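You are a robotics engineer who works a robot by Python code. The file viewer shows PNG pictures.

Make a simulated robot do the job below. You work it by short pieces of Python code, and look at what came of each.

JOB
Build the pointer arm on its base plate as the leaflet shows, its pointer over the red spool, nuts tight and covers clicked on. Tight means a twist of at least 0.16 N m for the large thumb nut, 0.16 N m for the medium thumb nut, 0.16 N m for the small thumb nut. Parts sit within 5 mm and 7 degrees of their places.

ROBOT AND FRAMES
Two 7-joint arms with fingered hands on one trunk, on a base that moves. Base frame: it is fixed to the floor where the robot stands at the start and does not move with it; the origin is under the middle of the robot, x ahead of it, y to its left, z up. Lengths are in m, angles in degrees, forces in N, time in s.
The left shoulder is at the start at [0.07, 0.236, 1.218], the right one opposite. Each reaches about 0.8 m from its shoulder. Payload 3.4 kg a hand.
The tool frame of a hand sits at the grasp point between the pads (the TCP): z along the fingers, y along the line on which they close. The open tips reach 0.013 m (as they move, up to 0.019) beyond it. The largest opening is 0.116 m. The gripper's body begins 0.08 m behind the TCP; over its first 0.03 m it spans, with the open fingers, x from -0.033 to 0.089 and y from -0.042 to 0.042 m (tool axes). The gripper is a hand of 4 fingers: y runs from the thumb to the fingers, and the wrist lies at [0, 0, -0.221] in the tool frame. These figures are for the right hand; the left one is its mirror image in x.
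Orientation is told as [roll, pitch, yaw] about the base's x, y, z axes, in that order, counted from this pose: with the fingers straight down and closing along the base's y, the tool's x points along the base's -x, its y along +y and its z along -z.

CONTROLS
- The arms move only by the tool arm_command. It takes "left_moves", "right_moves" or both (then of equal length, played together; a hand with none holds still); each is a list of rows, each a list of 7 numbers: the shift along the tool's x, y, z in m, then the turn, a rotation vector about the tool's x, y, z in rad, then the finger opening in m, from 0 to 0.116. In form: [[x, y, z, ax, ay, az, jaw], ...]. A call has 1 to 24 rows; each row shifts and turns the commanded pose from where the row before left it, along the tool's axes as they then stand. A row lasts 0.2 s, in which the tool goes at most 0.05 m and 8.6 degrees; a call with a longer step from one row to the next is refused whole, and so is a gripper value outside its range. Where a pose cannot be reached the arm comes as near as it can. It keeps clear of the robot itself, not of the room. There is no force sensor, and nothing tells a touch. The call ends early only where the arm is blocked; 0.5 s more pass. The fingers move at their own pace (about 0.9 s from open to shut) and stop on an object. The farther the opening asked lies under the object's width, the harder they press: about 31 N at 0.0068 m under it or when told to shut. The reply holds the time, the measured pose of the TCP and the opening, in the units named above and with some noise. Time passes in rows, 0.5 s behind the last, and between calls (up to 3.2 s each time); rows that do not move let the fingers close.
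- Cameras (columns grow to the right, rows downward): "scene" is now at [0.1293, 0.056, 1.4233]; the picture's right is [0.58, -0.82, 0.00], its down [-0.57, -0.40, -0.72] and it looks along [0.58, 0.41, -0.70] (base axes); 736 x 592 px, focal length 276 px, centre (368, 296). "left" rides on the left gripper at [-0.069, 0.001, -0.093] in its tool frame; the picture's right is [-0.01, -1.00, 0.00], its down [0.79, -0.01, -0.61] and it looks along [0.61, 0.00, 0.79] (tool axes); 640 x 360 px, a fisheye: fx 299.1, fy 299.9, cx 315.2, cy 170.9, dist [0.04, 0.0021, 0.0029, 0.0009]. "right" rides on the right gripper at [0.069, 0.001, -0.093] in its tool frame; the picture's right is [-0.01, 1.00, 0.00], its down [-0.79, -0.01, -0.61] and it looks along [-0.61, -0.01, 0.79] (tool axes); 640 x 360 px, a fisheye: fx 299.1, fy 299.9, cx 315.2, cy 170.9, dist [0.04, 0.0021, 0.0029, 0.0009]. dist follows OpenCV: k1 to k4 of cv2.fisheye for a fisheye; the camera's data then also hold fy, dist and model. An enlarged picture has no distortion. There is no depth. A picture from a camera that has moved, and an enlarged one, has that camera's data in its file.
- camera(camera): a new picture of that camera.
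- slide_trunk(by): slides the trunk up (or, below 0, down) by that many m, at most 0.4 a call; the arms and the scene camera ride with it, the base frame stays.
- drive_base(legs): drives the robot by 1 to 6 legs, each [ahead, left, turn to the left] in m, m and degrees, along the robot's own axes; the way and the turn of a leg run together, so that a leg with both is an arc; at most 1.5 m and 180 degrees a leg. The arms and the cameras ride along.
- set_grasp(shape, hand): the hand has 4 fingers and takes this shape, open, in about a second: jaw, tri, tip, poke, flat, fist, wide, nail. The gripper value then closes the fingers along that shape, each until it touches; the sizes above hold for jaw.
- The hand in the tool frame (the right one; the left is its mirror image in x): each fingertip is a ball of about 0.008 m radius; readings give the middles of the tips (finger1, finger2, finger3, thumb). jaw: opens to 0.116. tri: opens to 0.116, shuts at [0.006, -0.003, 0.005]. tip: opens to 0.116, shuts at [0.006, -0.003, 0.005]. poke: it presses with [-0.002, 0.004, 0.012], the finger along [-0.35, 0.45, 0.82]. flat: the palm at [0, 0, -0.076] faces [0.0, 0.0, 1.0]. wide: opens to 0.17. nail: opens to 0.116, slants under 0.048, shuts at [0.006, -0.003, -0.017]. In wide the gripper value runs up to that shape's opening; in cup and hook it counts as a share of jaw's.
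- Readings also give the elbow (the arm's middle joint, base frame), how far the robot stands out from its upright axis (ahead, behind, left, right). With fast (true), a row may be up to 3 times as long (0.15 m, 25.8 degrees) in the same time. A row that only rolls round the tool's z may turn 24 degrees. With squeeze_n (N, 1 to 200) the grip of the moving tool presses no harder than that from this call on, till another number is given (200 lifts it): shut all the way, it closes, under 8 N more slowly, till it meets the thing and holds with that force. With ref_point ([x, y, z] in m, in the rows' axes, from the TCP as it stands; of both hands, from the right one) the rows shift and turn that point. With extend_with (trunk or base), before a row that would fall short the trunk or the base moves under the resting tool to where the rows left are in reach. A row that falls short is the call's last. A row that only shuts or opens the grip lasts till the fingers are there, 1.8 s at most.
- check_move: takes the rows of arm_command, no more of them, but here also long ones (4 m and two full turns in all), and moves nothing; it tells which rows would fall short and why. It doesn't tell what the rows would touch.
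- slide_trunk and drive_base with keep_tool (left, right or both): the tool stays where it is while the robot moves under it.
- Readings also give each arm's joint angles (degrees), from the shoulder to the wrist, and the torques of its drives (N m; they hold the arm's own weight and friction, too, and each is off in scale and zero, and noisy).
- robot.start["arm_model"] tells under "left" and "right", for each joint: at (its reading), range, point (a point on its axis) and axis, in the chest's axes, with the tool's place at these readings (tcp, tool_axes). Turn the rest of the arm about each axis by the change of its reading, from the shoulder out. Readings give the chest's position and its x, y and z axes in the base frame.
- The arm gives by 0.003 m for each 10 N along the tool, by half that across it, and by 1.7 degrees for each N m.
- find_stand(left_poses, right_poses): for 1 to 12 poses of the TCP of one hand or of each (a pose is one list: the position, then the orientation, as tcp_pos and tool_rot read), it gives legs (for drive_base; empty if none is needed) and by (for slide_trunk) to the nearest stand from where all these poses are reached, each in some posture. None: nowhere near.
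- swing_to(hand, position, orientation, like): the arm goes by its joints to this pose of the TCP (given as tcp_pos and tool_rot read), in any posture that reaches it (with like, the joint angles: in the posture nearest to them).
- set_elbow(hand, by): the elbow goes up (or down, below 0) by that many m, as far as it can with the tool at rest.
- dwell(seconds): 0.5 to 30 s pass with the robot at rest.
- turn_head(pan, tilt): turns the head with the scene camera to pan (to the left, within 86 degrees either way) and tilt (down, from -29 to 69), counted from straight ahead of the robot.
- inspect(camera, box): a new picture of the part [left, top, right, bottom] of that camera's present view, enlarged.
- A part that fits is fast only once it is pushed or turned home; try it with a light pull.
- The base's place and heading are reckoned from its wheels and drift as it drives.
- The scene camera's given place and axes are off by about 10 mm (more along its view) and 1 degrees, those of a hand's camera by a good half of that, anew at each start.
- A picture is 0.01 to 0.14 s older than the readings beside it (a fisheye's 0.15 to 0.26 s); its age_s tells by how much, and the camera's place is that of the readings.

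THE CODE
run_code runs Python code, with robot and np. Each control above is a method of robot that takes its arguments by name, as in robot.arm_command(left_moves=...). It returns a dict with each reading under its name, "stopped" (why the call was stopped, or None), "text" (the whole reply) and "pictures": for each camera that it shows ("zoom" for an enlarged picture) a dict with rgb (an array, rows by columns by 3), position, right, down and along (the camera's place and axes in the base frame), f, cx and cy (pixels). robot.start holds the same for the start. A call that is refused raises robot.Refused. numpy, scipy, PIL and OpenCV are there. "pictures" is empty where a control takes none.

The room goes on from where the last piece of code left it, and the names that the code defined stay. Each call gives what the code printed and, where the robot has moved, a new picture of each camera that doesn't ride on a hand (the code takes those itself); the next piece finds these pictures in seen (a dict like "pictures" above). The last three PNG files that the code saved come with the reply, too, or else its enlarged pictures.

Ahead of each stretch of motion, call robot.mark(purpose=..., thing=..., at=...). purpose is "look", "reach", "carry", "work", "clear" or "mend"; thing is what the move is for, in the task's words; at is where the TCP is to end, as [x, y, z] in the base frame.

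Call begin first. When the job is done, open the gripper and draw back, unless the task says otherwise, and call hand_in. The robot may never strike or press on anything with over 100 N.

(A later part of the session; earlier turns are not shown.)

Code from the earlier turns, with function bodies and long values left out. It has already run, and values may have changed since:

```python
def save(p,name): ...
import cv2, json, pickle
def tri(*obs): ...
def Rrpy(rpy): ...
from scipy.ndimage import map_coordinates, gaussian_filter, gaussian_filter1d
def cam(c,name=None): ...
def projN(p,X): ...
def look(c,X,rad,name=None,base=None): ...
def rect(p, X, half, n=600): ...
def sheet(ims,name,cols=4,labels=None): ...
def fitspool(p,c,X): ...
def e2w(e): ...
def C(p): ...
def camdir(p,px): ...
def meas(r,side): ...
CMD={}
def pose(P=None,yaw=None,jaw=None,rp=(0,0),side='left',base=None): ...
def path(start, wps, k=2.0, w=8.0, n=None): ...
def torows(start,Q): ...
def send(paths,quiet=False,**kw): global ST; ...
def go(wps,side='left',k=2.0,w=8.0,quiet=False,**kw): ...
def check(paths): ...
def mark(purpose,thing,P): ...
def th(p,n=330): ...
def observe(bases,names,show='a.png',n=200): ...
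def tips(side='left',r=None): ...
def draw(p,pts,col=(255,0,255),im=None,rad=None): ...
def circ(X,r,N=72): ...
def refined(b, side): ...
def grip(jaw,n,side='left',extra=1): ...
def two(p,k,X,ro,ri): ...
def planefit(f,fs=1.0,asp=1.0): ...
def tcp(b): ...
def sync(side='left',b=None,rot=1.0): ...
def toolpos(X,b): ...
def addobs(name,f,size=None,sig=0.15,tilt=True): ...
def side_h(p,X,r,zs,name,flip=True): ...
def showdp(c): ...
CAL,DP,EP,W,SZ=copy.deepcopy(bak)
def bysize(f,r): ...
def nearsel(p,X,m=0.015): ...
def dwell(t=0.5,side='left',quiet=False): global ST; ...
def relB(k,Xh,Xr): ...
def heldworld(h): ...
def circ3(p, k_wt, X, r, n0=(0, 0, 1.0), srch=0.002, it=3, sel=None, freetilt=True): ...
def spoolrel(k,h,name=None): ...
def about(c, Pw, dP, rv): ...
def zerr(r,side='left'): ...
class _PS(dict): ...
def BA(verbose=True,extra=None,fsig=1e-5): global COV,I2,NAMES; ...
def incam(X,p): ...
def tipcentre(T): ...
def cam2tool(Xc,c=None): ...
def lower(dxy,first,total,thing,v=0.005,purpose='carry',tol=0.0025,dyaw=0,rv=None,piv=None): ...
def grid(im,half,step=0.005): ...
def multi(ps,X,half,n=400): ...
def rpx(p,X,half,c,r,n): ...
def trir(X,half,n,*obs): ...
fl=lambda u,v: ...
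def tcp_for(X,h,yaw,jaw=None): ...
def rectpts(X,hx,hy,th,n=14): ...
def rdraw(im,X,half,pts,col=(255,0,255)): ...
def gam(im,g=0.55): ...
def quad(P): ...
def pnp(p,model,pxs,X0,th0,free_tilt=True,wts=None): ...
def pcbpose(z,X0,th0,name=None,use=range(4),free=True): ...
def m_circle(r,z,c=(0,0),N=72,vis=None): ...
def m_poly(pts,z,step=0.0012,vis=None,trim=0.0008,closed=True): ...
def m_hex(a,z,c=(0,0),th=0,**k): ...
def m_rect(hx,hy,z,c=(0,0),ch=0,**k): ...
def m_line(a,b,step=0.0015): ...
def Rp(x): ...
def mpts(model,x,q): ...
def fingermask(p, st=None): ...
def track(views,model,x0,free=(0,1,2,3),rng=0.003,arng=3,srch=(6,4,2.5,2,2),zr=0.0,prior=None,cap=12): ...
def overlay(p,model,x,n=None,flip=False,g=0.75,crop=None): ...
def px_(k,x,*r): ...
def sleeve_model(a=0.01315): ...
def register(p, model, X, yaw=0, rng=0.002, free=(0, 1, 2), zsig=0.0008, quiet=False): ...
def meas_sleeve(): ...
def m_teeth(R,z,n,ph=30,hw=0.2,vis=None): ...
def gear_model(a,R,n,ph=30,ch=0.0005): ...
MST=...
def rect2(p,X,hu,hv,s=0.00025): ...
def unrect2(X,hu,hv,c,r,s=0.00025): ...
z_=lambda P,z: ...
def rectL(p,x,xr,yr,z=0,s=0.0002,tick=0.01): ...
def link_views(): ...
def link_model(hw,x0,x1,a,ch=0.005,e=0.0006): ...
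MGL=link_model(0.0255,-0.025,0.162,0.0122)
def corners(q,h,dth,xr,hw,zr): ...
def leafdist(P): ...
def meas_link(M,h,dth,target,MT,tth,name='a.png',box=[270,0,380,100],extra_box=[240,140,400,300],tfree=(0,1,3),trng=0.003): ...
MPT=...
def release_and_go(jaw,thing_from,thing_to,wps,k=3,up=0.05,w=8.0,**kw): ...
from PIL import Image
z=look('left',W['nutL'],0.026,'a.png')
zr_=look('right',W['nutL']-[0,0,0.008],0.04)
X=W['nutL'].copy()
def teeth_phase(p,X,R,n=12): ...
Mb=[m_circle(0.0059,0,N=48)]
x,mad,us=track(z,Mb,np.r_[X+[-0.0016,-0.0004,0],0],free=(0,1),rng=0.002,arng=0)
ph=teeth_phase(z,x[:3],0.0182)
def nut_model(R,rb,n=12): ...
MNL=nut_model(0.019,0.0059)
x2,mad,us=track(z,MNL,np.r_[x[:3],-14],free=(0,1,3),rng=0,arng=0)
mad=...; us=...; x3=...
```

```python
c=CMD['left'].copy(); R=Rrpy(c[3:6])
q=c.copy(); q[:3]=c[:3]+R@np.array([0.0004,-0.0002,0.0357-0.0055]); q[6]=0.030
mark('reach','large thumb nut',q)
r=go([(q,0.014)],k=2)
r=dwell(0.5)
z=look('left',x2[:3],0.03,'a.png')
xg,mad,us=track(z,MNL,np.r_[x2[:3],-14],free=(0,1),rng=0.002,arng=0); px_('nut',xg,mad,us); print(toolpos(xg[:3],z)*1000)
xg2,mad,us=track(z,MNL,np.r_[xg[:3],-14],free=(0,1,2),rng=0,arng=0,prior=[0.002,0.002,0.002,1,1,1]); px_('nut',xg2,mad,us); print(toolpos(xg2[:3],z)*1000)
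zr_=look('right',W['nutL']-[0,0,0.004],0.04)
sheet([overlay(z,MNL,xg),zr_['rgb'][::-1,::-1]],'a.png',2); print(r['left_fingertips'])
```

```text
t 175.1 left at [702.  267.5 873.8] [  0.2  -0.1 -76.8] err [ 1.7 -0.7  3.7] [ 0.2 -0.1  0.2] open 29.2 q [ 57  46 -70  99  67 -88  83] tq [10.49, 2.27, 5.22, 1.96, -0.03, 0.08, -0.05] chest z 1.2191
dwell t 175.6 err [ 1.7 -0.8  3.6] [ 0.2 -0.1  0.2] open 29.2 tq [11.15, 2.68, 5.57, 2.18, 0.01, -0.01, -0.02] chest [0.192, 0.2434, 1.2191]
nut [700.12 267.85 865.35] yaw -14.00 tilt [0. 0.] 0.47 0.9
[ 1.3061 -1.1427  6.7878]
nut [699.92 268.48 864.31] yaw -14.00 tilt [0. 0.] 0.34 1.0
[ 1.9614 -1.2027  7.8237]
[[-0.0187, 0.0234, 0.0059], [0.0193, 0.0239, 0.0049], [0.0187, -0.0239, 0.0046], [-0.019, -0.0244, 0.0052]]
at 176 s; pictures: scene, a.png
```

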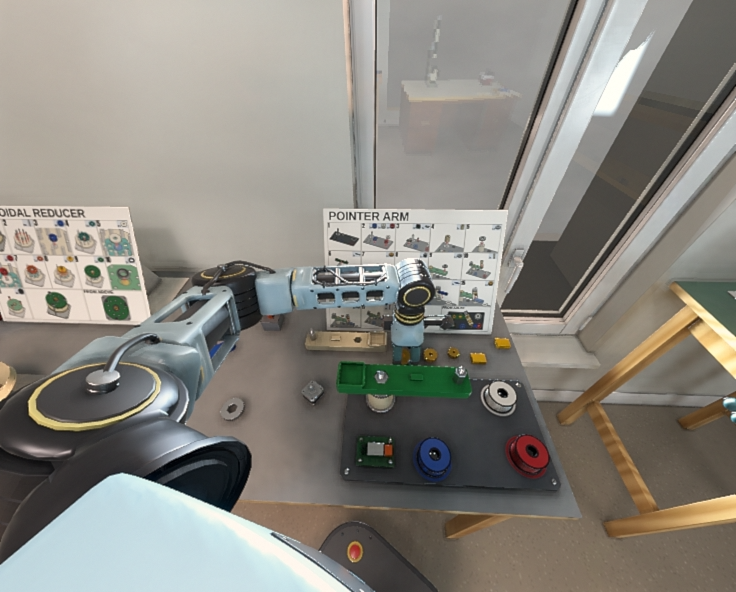

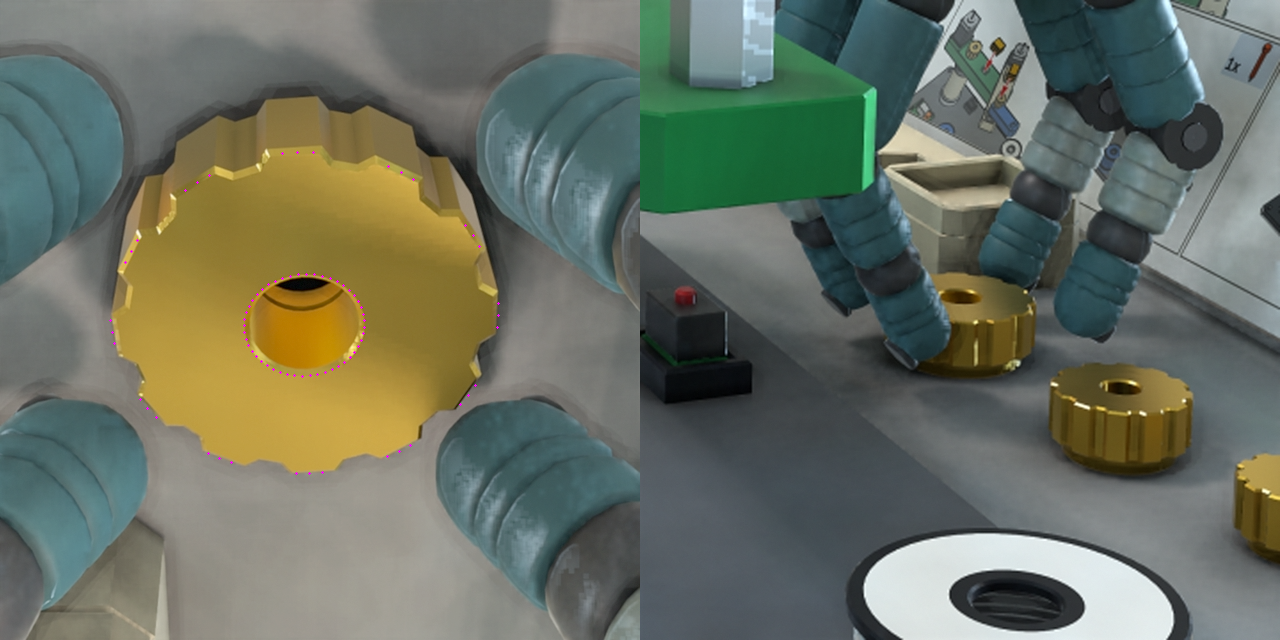

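```python
c=CMD['left'].copy(); R=Rrpy(c[3:6])
q=c.copy(); q[:3]=c[:3]+R@np.array([0.0012,-0.0007,0.0020]); q[6]=0.026
mark('reach','large thumb nut',q)
q2=q.copy(); q2[6]=0
r=send({'left':np.array([q,q,q2,q2])},squeeze_n=8)
r=dwell(0.5)
z=look('left',xg[:3],0.03,'a.png')
xg,mad,us=track(z,MNL,np.r_[xg[:3],-14],free=(0,1),rng=0.002,arng=0); px_('nut',xg,mad,us); print(toolpos(xg[:3],z)*1000)
xg2,mad,us=track(z,MNL,np.r_[xg[:3],-14],free=(0,1,2),rng=0,arng=0,prior=[0.002,0.002,0.002,1,1,1]); px_('nut',xg2,mad,us); print(toolpos(xg2[:3],z)*1000)
zr_=look('right',W['nutL']-[0,0,0.004],0.04)
sheet([overlay(z,MNL,xg),zr_['rgb'][::-1,::-1]],'a.png',2); print(r['left_fingertips'])
```

```text
t 177.4 left at [700.4 266.9 869.7] [  0.2  -0.1 -76.8] err [ 1.1 -2.3  1.6] [ 0.2 -0.1  0.2] open 15.8 q [ 56  46 -70 100  67 -88  83] tq [11.37, 2.93, 5.95, 2.47, 0.03, 0.01, -0.07] chest z 1.2191
dwell t 177.9 err [ 1.1 -2.3  1.6] [ 0.2 -0.1  0.2] open 15.6 tq [11.29, 2.56, 5.67, 2.15, -0.06, -0.02, -0.06] chest [0.192, 0.2434, 1.2191]
nut [699.93 267.67 865.35] yaw -14.00 tilt [0. 0.] 0.31 0.79
[0.2862 0.0374 4.1584]
nut [699.85 267.96 864.87] yaw -14.00 tilt [0. 0.] 0.28 0.82
[0.5888 0.0278 4.6356]
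[[-0.0188, 0.0156, 0.0048], [0.0197, 0.0163, 0.0037], [0.0191, -0.016, 0.0049], [-0.0185, -0.0146, 0.0047]]
at 178 s; pictures: scene, a.png
```

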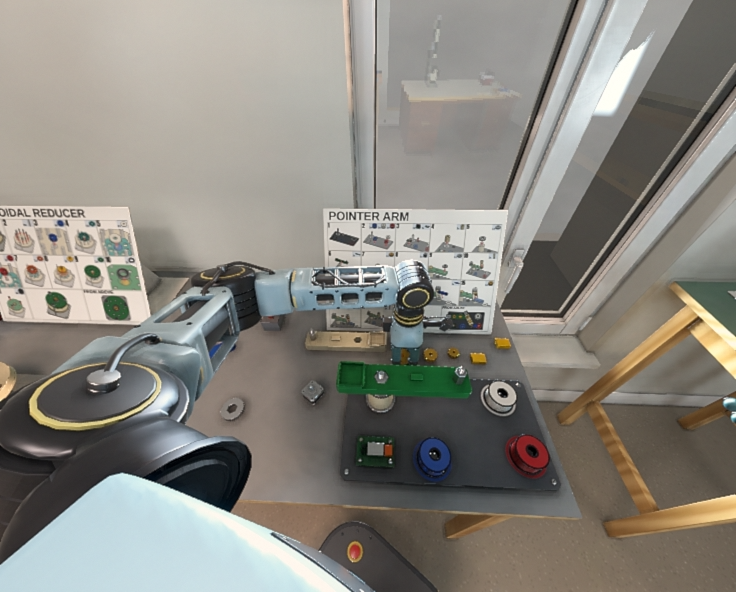

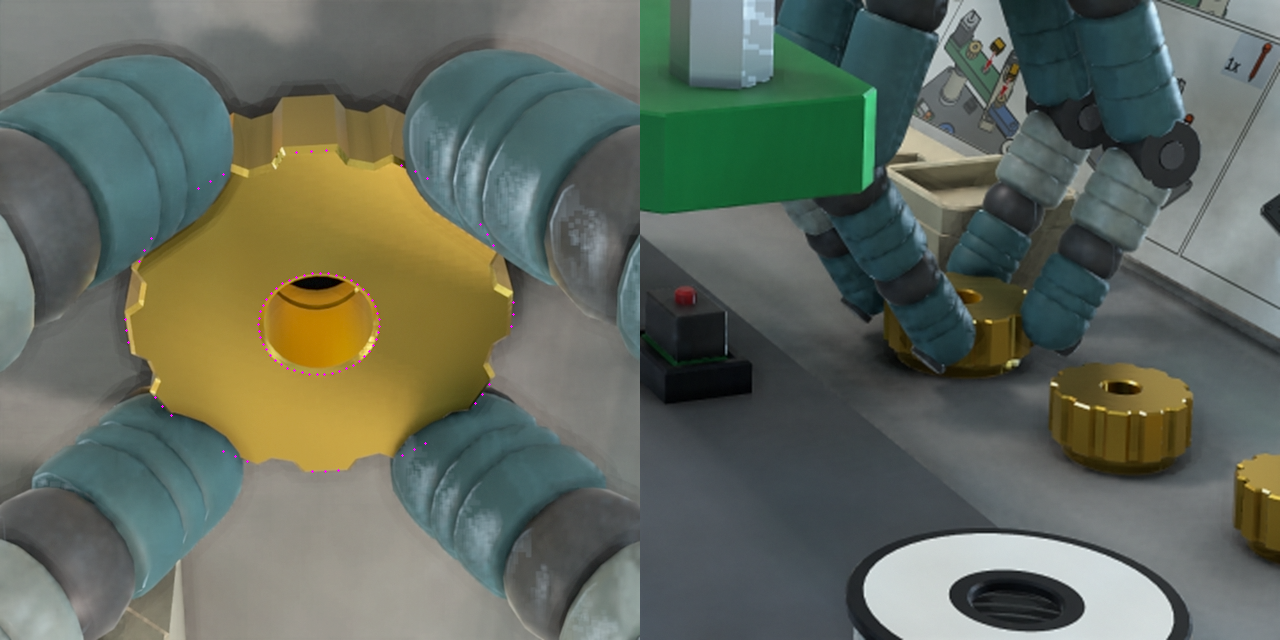

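```python
hN=np.array([0.0005,0.0,0.0044])
c=CMD['left'].copy(); off=c[:3]-tcp(z)[:3]; print('cmd-pic',off*1000)
qh=tcp_for(W['stud0']+[0,0,0.016+0.008],hN,-22,0.0)
w1=c.copy(); w1[2]=0.985; w1[5]=-62
w2=qh.copy(); w2[:3]+=np.r_[(c[:2]-qh[:2])*0.35,0.012]; w2[5]=-35
pth=path(c,[(pose(c[:3]+[0,0,0.012]),0.012),(w1,0.04),(w2,0.035),(qh,0.022)],k=2.5)
print(len(pth)); print(np.round(pth[:,[0,1,2,5]]*[1000,1000,1000,1],0)); print(check({'left':pth}))
```

```text
cmd-pic [-0.6725  1.8218 -1.3587]
12
[[ 699.  269.  870.  -77.]
 [ 699.  269.  882.  -76.]
 [ 699.  269.  908.  -73.]
 [ 699.  269.  943.  -68.]
 [ 694.  270.  973.  -62.]
 [ 680.  273.  990.  -55.]
 [ 660.  277.  998.  -48.]
 [ 640.  282. 1004.  -40.]
 [ 620.  286. 1006.  -33.]
 [ 601.  290. 1003.  -27.]
 [ 590.  292.  999.  -23.]
 [ 586.  293.  998.  -22.]]
check 12 rows: every row is in reach
left fingertips at the last pose, as now bent (base frame): [[0.611, 0.296, 0.994], [0.576, 0.311, 0.994], [0.564, 0.281, 0.993], [0.599, 0.268, 0.994]]
None
at 178 s; pictures: scene
```

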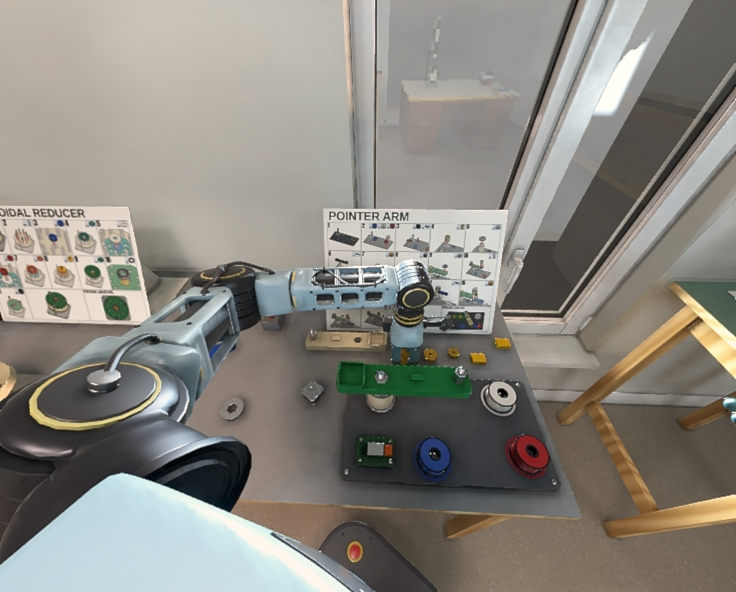

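```python
mark('carry','large thumb nut',qh)
r=send({'left':pth})
r=dwell(0.5)
m=tcp(cam('left')); Xh=m[:3]+Rrpy(m[3:6])@hN
z=look('left',Xh-[0,0,0.012],0.045,'a.png')
zs=look('scene',W['stud0']+[0,0,0.008],0.035,'b.png')
zr_=look('right',W['stud0']+[0,0,0.008],0.035); Image.fromarray(zr_['rgb'][::-1,::-1]).save('c.png')
print(m)
```

```text
t 180.7 left at [586.7 292.3 997.6] [  0.   -0.3 -21.6] err [ 0.8 -0.6 -0.4] [ 0.  -0.3  0.4] open 16.8 q [  59   57  -57  133   81 -105  159] tq [8.63, 2.25, 4.84, 0.88, -0.1, -0.11, -0.05] chest z 1.2192
dwell t 181.2 err [ 0.8 -0.7 -0.5] [ 0.  -0.2  0.4] open 16.8 tq [9.07, 2.13, 4.92, 0.75, -0.03, -0.03, -0.1] chest [0.1918, 0.2437, 1.2192]
[  0.5876   0.2906   0.9983   0.071   -0.3144 -21.6939   0.    ]
at 181 s; pictures: scene, a.png, b.png, c.png
```

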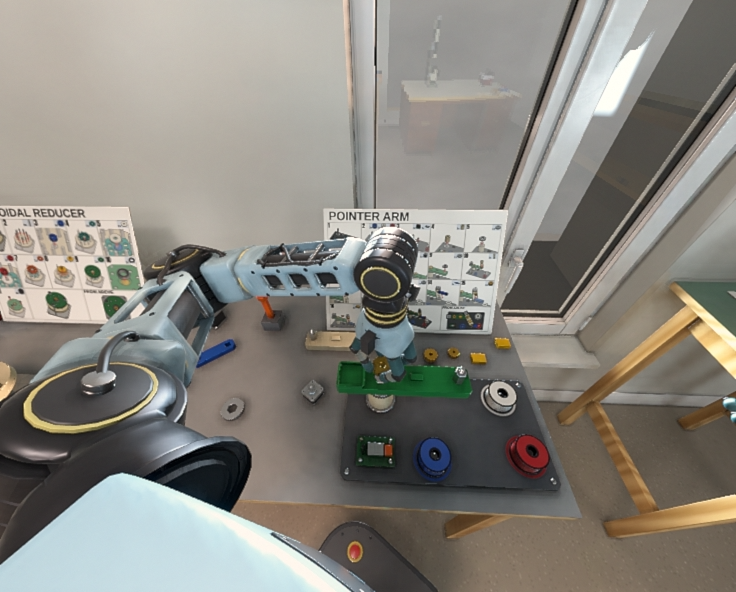

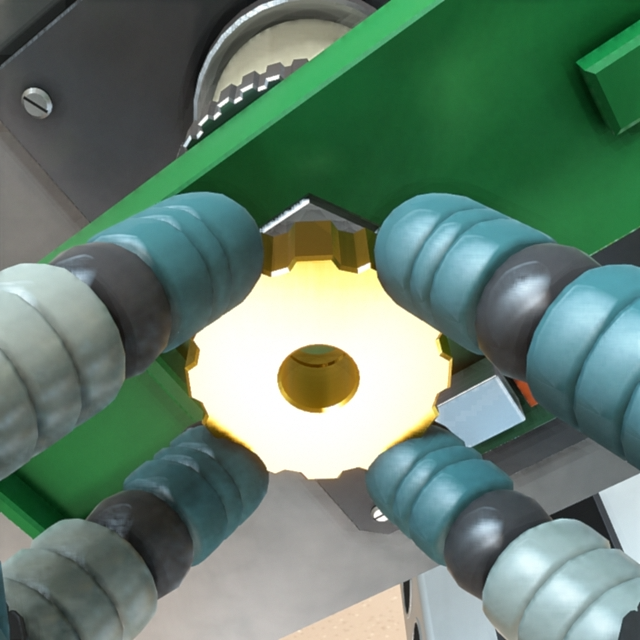

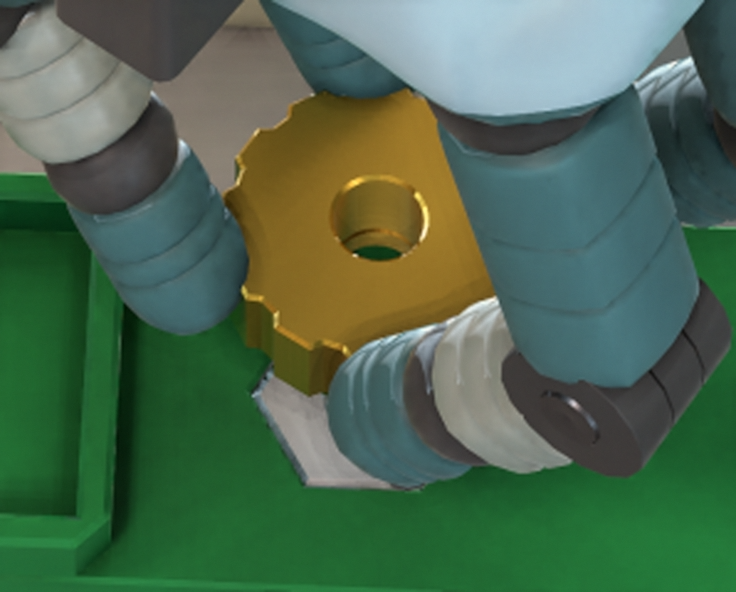

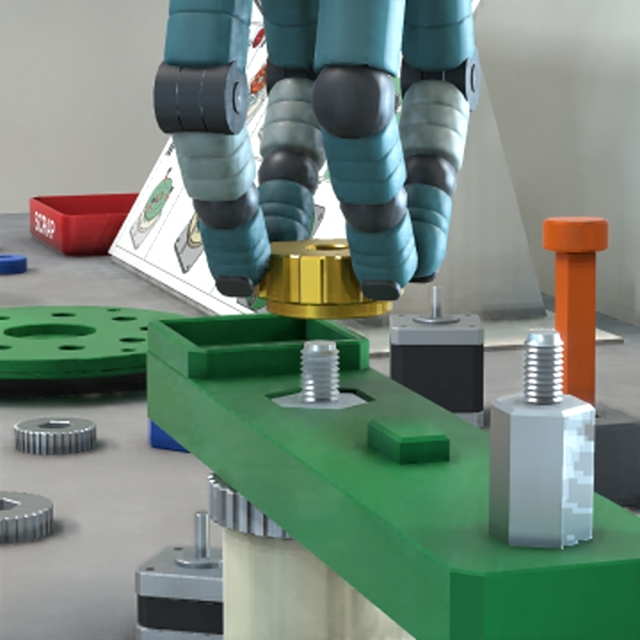

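```python
xn,mad,us=track(z,MNL,np.r_[Xh,m[5]+77-14],free=(0,1,2,3),rng=0.001,arng=3,prior=[0.002,0.002,0.0004,5,1,1]); px_('nut',xn,mad,us); print(toolpos(xn[:3],z)*1000)
print([ (len(e['P']),np.round(e['P'].min(0)*1000,1),np.round(e['P'].max(0)*1000,1)) for e in MGL])
print([ (len(e['P']),np.round(e['P'].min(0)*1000,1),np.round(e['P'].max(0)*1000,1)) for e in MPT])
print([ (len(e['P']),np.round(e['P'].min(0)*1000,1),np.round(e['P'].max(0)*1000,1)) for e in MST])
zl=look('left',W['stud0']-[0,0,0.015]+0.025*np.array([np.cos(np.radians(-77)),np.sin(np.radians(-77)),0]),0.06)
X0=np.r_[W['stud0'][:2],0.9545,-77]
xl,mad,us=track(zl,MGL,X0,free=(0,1,3),rng=0.004,arng=1); px_('link',xl,mad,us)
sheet([overlay(z,MNL,xn),overlay(zl,MGL,xl)],'a.png',2)
```

```text
nut [586.92 290.95 993.9 ] yaw 36.55 tilt [0. 0.] 0.19 0.87
[0.7893 0.0179 4.4158]
[(137, array([-24.2, -24.9,   0. ]), array([161.4,  24.9,   0. ])), (137, array([-24.2, -25.5,  -0.6]), array([162. ,  25.5,  -0.6])), (72, array([-14.4, -12.8,   0. ]), array([14.4, 12.8,  0. ])), (66, array([-13.7, -12.2,  -0.6]), array([13.7, 12.2, -0.6]))]
[(60, array([-11.1, -12.4,   0. ]), array([11.1, 12.4,  0. ])), (66, array([-11.9, -13.3,  -0.8]), array([11.9, 13.3, -0.8])), (60, array([-4., -4., 15.]), array([ 4.,  4., 15.])), (60, array([-4.9, -4.9, 14. ]), array([ 4.9,  4.9, 14. ]))]
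[(40, array([-4., -4.,  0.]), array([4., 4., 0.])), (40, array([-5., -5., -1.]), array([ 5.,  5., -1.]))]
link [584.21 293.2  954.5 ] yaw -76.59 tilt [0. 0.] 0.46 0.27
at 181 s; pictures: a.png
```

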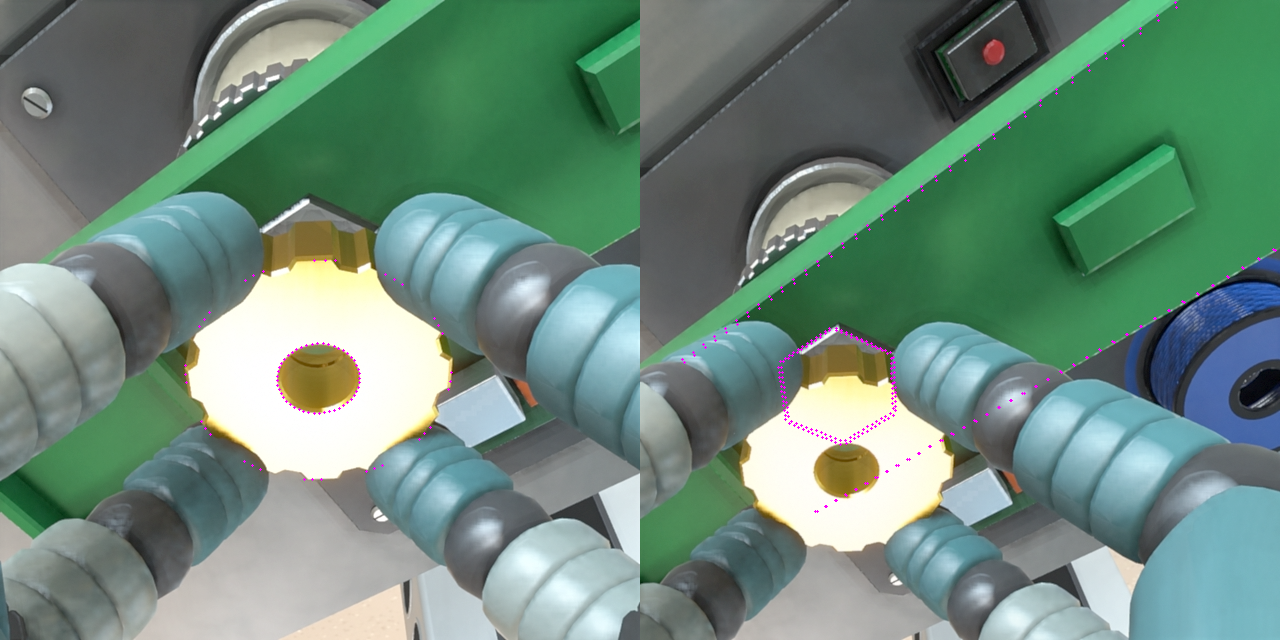

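```python
MGL2=MGL+[m_rect(0.0105,0.0055,0.005,c=(0.065,0))]
xl2,mad,us=track([zl,z],MGL2,xl[:4],free=(0,1,2,3),rng=0,arng=0,prior=[0.004,0.004,0.003,2,1,1]); px_('link',xl2,mad,us)
zr2=look('right',W['stud0']+[0,0,0.003],0.028)
im=zr2['rgb'][::-1,::-1].copy(); Image.fromarray(cv2.resize(im[140:500,140:500],(1080,1080),interpolation=cv2.INTER_CUBIC)).save('b.png')
xs_n,mad,us=track(zs,MNL,np.r_[xn[:4]],free=(0,1),rng=0.004,arng=0); px_('scene nut',xs_n,mad,us)
xs_l,mad,us=track(zs,MGL,np.r_[X0],free=(0,1),rng=0.004,arng=0); px_('scene link',xs_l,mad,us)
sheet([overlay(zl,MGL2,xl2),cv2.resize(overlay(dict(zs,rgb=overlay(zs,MNL,xs_n,g=1)),MGL,xs_l),(796,640))[:,78:718]],'a.png',2)
```

```text
link [584.29 293.23 954.89] yaw -76.60 tilt [0. 0.] 0.47 0.27
scene nut [587.34 291.93 993.9 ] yaw 36.55 tilt [0. 0.] 0.41 0.7
scene link [585.57 292.59 954.5 ] yaw -77.00 tilt [0. 0.] 0.67 0.18
at 181 s; pictures: b.png, a.png
```

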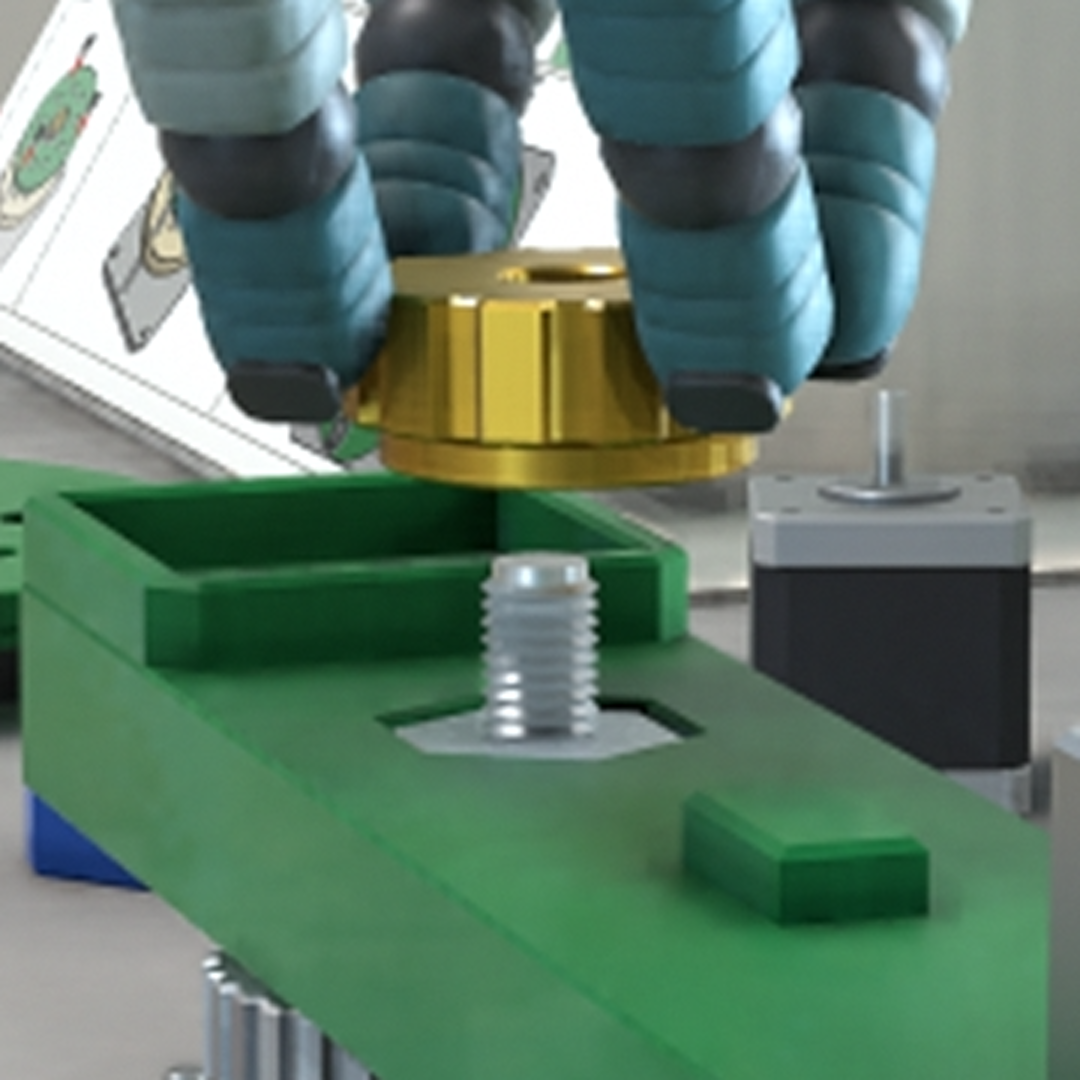

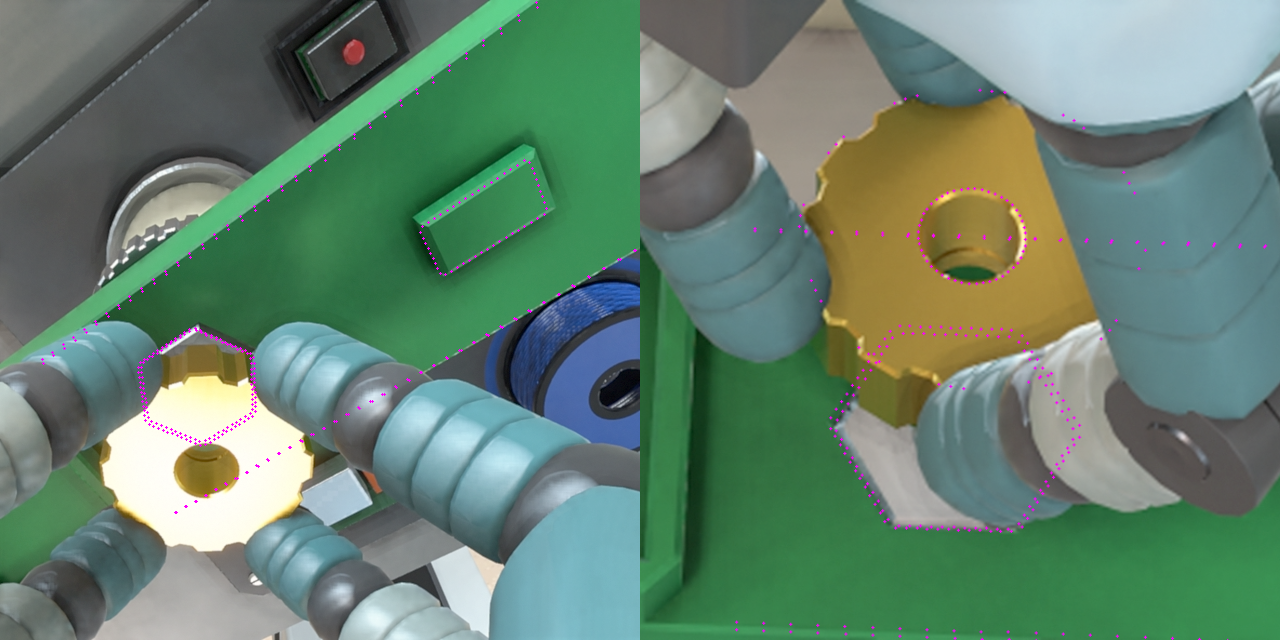

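```python
def side_view(X,rad=0.028,crop=(140,500),name='b.png'):
    p=look('right',X,rad); im=p['rgb'][::-1,::-1].copy(); a,b=crop; Image.fromarray(cv2.resize(im[a:b,a:b],(1080,1080),interpolation=cv2.INTER_CUBIC)).save(name); return p
c=CMD['left'].copy(); q=c.copy(); q[:3]+=[-0.0017,0.0013,-0.0045]
mark('carry','large thumb nut',q)
r=go([(q,0.003)],k=1.5); r=dwell(0.5)
def meas_nutL():
    m=tcp(cam('left')); Xh=m[:3]+Rrpy(m[3:6])@hN
    z=look('left',Xh,0.026)
    xn,mad,us=track(z,MNL,np.r_[Xh,m[5]+58.2],free=range(6),rng=0.001,arng=3,prior=[0.002,0.002,0.0004,5,2,2]); px_('nut',xn,mad,us); print(toolpos(xn[:3],z)*1000,xn[3]-m[5])
    zl=look('left',W['stud0']-[0,0,0.015]+0.025*np.array([np.cos(np.radians(-77)),np.sin(np.radians(-77)),0]),0.06)
    xl,mad,us=track(zl,MGL2,np.r_[X0[:3],-76.6],free=(0,1,2,3),rng=0.003,arng=0.5,prior=[0.004,0.004,0.001,2,1,1]); px_('link',xl,mad,us)
    print('offset',(xn-xl)[:3]*1000); sheet([overlay(z,MNL,xn),overlay(zl,MGL2,xl)],'a.png',2); return xn,xl
xn,xl=meas_nutL(); zr2=side_view(W['stud0']+[0,0,0.003])
```

```text
t 182.6 left at [585.2 294.6 993.2] [  0.   -0.2 -21.6] err [ 1.   0.4 -0.3] [ 0.  -0.2  0.4] open 16.8 q [  58   58  -58  134   80 -104  159] tq [8.26, 2.91, 4.94, 1.4, -0.07, 0.02, -0.01] chest z 1.2192
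dwell t 183.1 err [ 0.9  0.4 -0.4] [ 0.  -0.2  0.4] open 16.8 tq [8.51, 2.21, 4.92, 1.09, -0.07, -0.05, -0.05] chest [0.1918, 0.2436, 1.2192]
nut [583.28 294.64 988.73] yaw 36.46 tilt [-0.39 -0.59] 0.12 0.81
[ 0.8   -0.003  4.404] 58.2045176813414
link [584.25 294.65 956.03] yaw -76.13 tilt [0. 0.] 0.76 0.42
offset [-0.9756 -0.0081 32.7035]
at 183 s; pictures: scene, a.png, b.png
```

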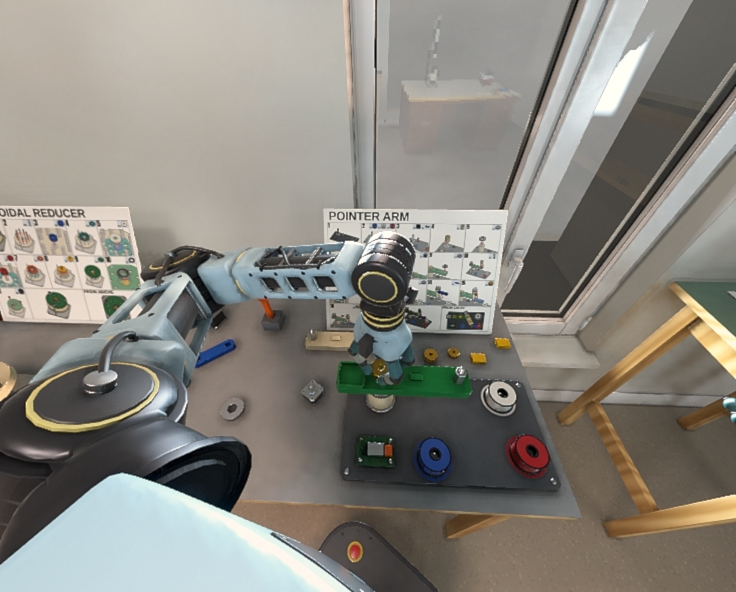

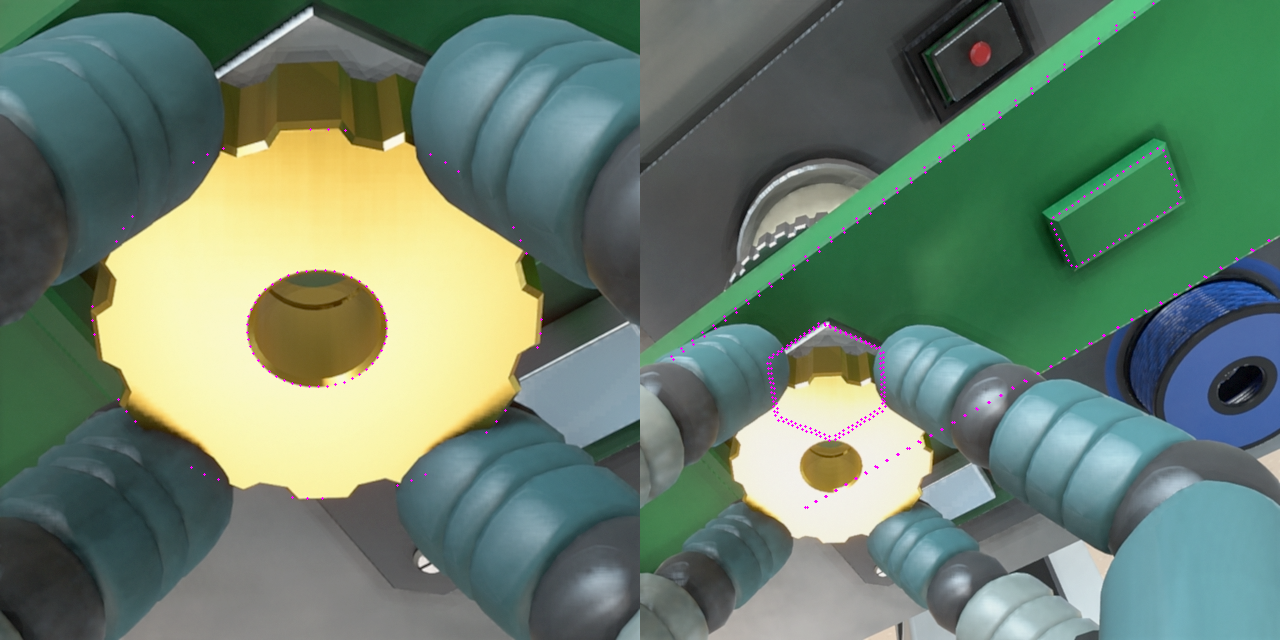

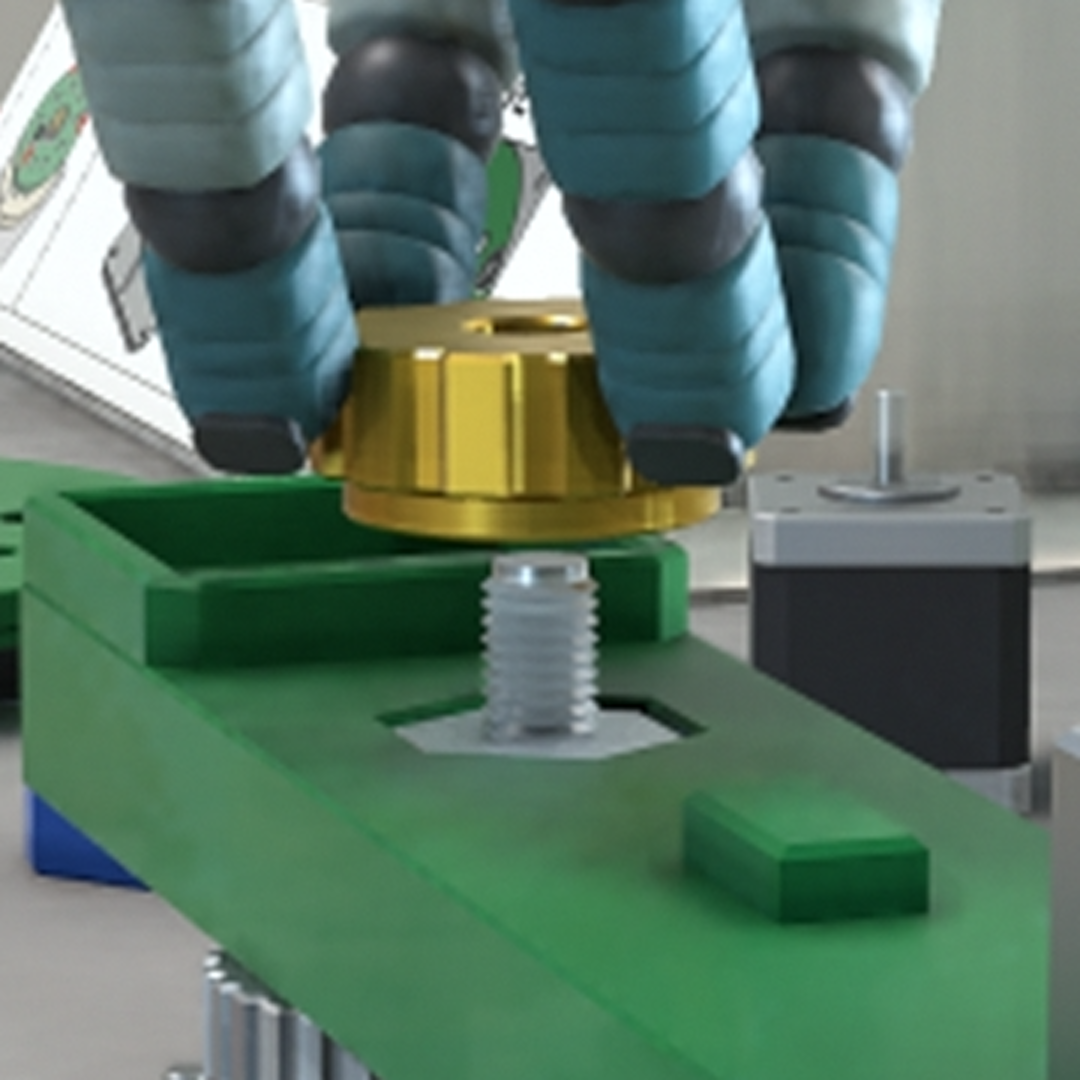

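```python
ok=lower(np.array([0.0004,0.0]),0.007,0.007,'large thumb nut',v=0.003)
r=dwell(0.5)
zr2=side_view(W['stud0']+[0,0,0.003])
m=tcp(cam('left')); Xh=m[:3]+Rrpy(m[3:6])@hN
z=look('left',Xh,0.026)
xn,mad,us=track(z,MNL,np.r_[Xh,m[5]+58.2],free=range(6),rng=0.001,arng=3,prior=[0.002,0.002,0.002,5,2,2]); px_('nut',xn,mad,us); print(toolpos(xn[:3],z)*1000,xn[3]-m[5]); save(z,'a.png')
```

```text
t 184.2 left at [585.  294.  987.1] [  0.   -0.2 -21.7] err [ 0.4 -0.2  0.6] [ 0.  -0.2  0.3] open 17.0 q [  57   58  -58  133   79 -104  158] tq [8.62, 3.07, 5.1, 1.04, -0.24, -0.17, -0.04] chest z 1.2192
dwell t 184.7 err [ 0.3 -0.1  0.6] [ 0.  -0.2  0.3] open 17.0 tq [9.01, 3.15, 5.26, 0.89, -0.21, -0.3, -0.03] chest [0.1916, 0.2434, 1.2192]
nut [585.47 294.04 982.57] yaw 36.37 tilt [-0.69 -0.27] 0.08 0.74
[ 0.855  -0.0604  4.4375] 58.19986899643097
at 185 s; pictures: scene, b.png, a.png
```

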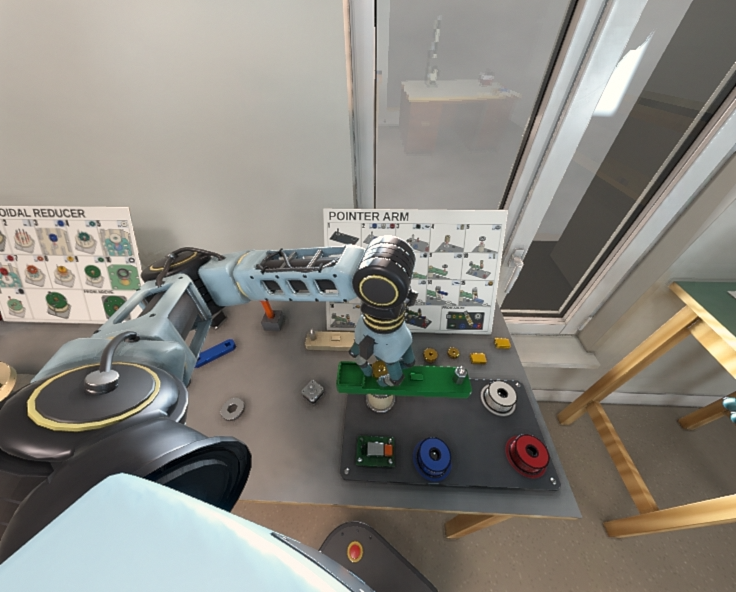

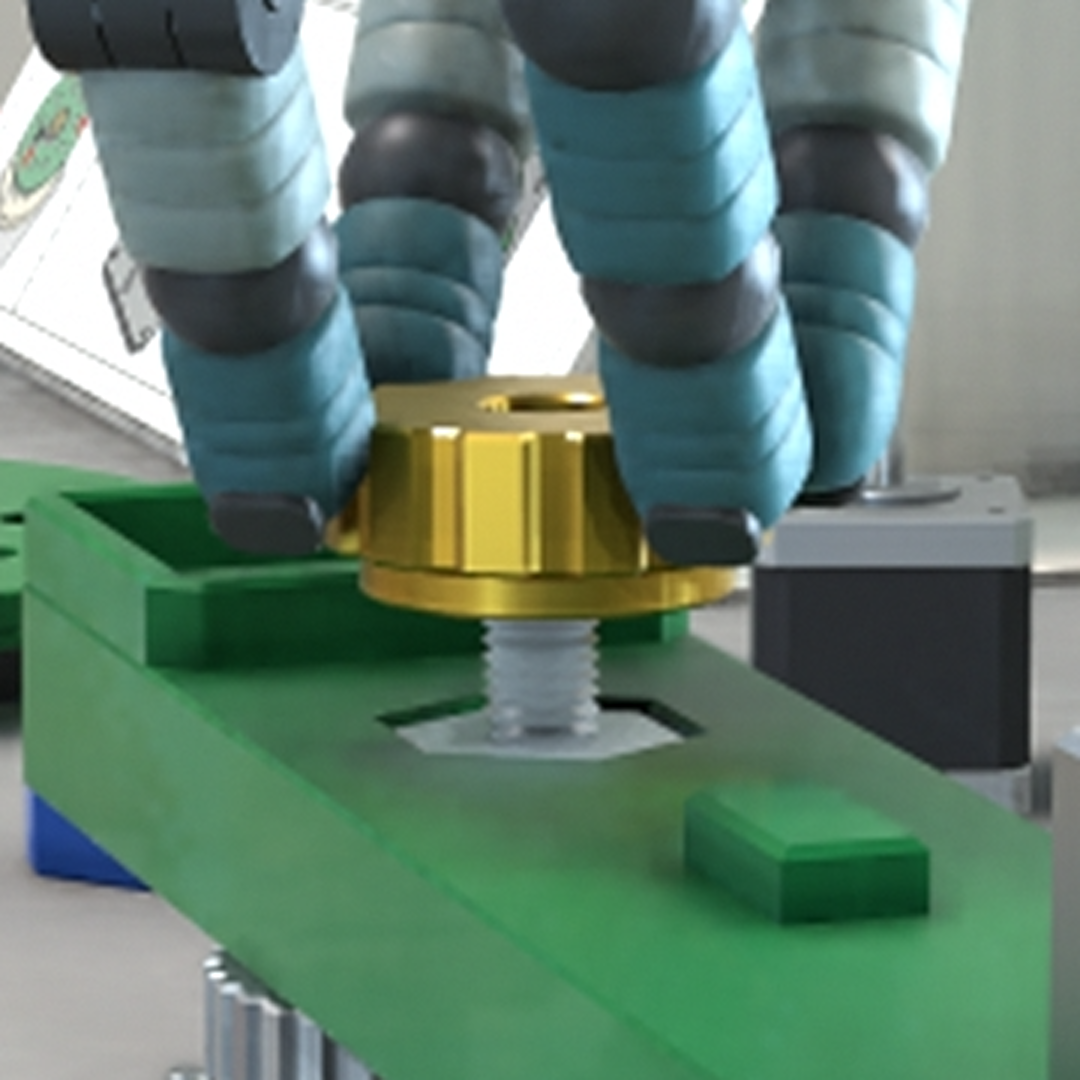

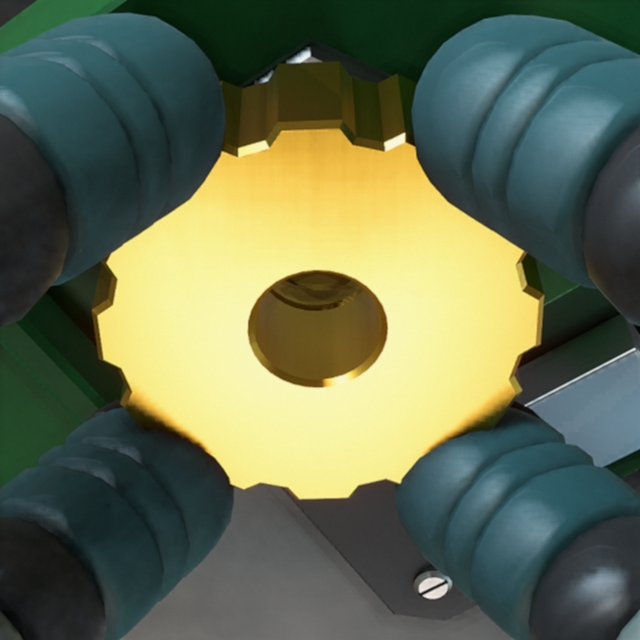

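```python
ok=lower(np.array([-0.0003,0.0]),0.006,0.006,'large thumb nut',v=0.003)
r=dwell(0.5)
zr2=side_view(W['stud0']+[0,0,0.003])
def held_nut(M,h,dth,rad=0.026,name='a.png'):
    m=tcp(cam('left')); Xh=m[:3]+Rrpy(m[3:6])@h
    z=look('left',Xh,rad)
    xn,mad,us=track(z,M,np.r_[Xh,m[5]+dth],free=range(6),rng=0.001,arng=3,prior=[0.002,0.002,0.002,5,2,2]); px_('nut',xn,mad,us); print('in tool',toolpos(xn[:3],z)*1000,xn[3]-m[5]); Image.fromarray(overlay(z,M,xn)).save(name); return xn,z
xn,z=held_nut(MNL,hN,58.2)
```

```text
t 186.1 left at [584.9 292.2 981.9] [  0.   -0.2 -21.7] err [ 0.7 -2.   1.4] [ 0.  -0.2  0.3] open 17.1 q [  57   58  -59  133   78 -103  158] tq [7.84, 2.68, 4.81, 1.48, 0.22, 0.16, -0.06] chest z 1.2192
dwell t 186.6 err [ 0.6 -1.9  1.5] [ 0.  -0.2  0.3] open 17.1 tq [8.19, 2.81, 4.89, 1.48, 0.18, 0.04, -0.09] chest [0.1921, 0.2437, 1.2192]
nut [584.38 293.42 976.61] yaw 36.37 tilt [-0.07  0.05] 0.18 0.76
in tool [ 0.5928 -0.0847  4.4039] 58.20062257088297
at 187 s; pictures: scene, b.png, a.png
```

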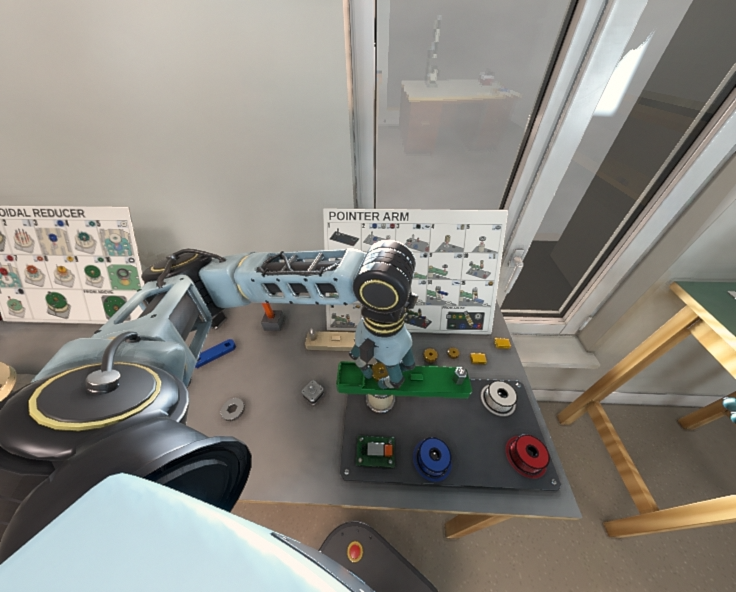

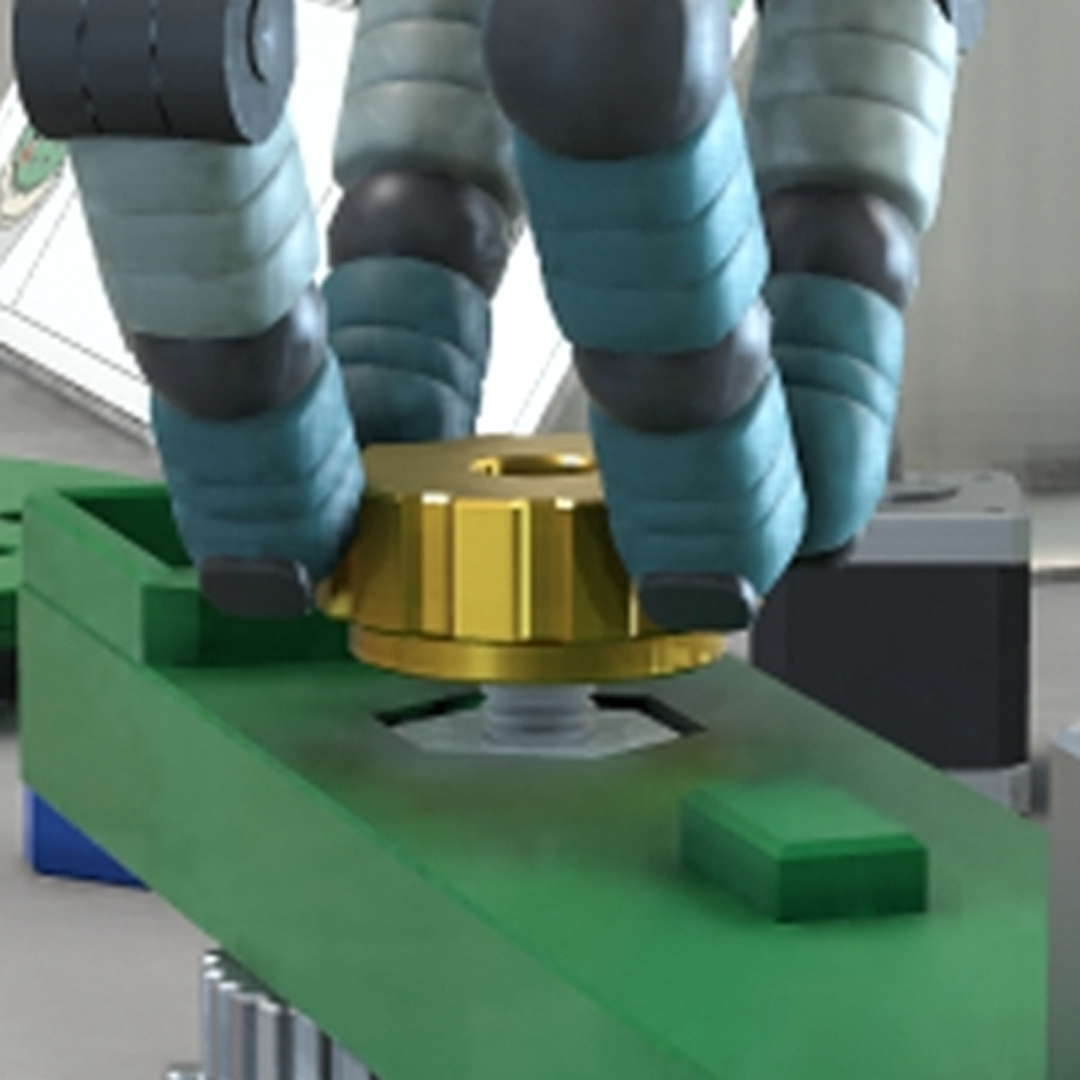

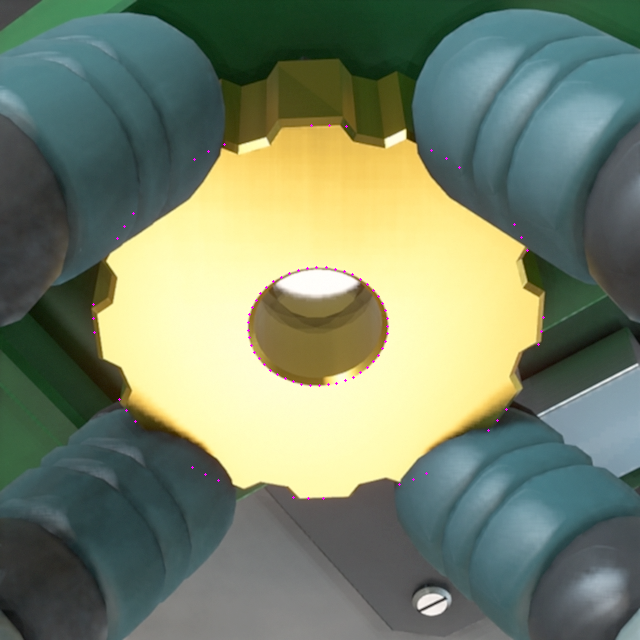

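```python
ok=lower(np.array([0.0,0.0]),0.0035,0.0035,'large thumb nut',v=0.002)
r=dwell(0.5)
zr2=side_view(W['stud0']+[0,0,0.003])
xn,z=held_nut(MNL,hN,58.2)
```

```text
t 187.4 left at [585.1 292.2 980.7] [  0.   -0.3 -21.7] err [ 0.9 -2.   3.7] [ 0.  -0.3  0.3] open 17.2 q [  56   58  -59  133   78 -103  158] tq [6.89, 2.44, 3.8, 0.42, -0.28, -0.07, -0.14] chest z 1.2189
dwell t 187.9 err [ 0.9 -2.1  3.7] [ 0.  -0.3  0.3] open 17.3 tq [7.02, 2.84, 3.33, 0.59, -0.21, -0.04, -0.06] chest [0.192, 0.2425, 1.2188]
nut [584.07 293.14 977.19] yaw 36.42 tilt [-0.67 -1.53] 0.33 0.76
in tool [ 0.7212 -0.1874  3.6758] 58.19317372235528
at 188 s; pictures: scene, b.png, a.png
```

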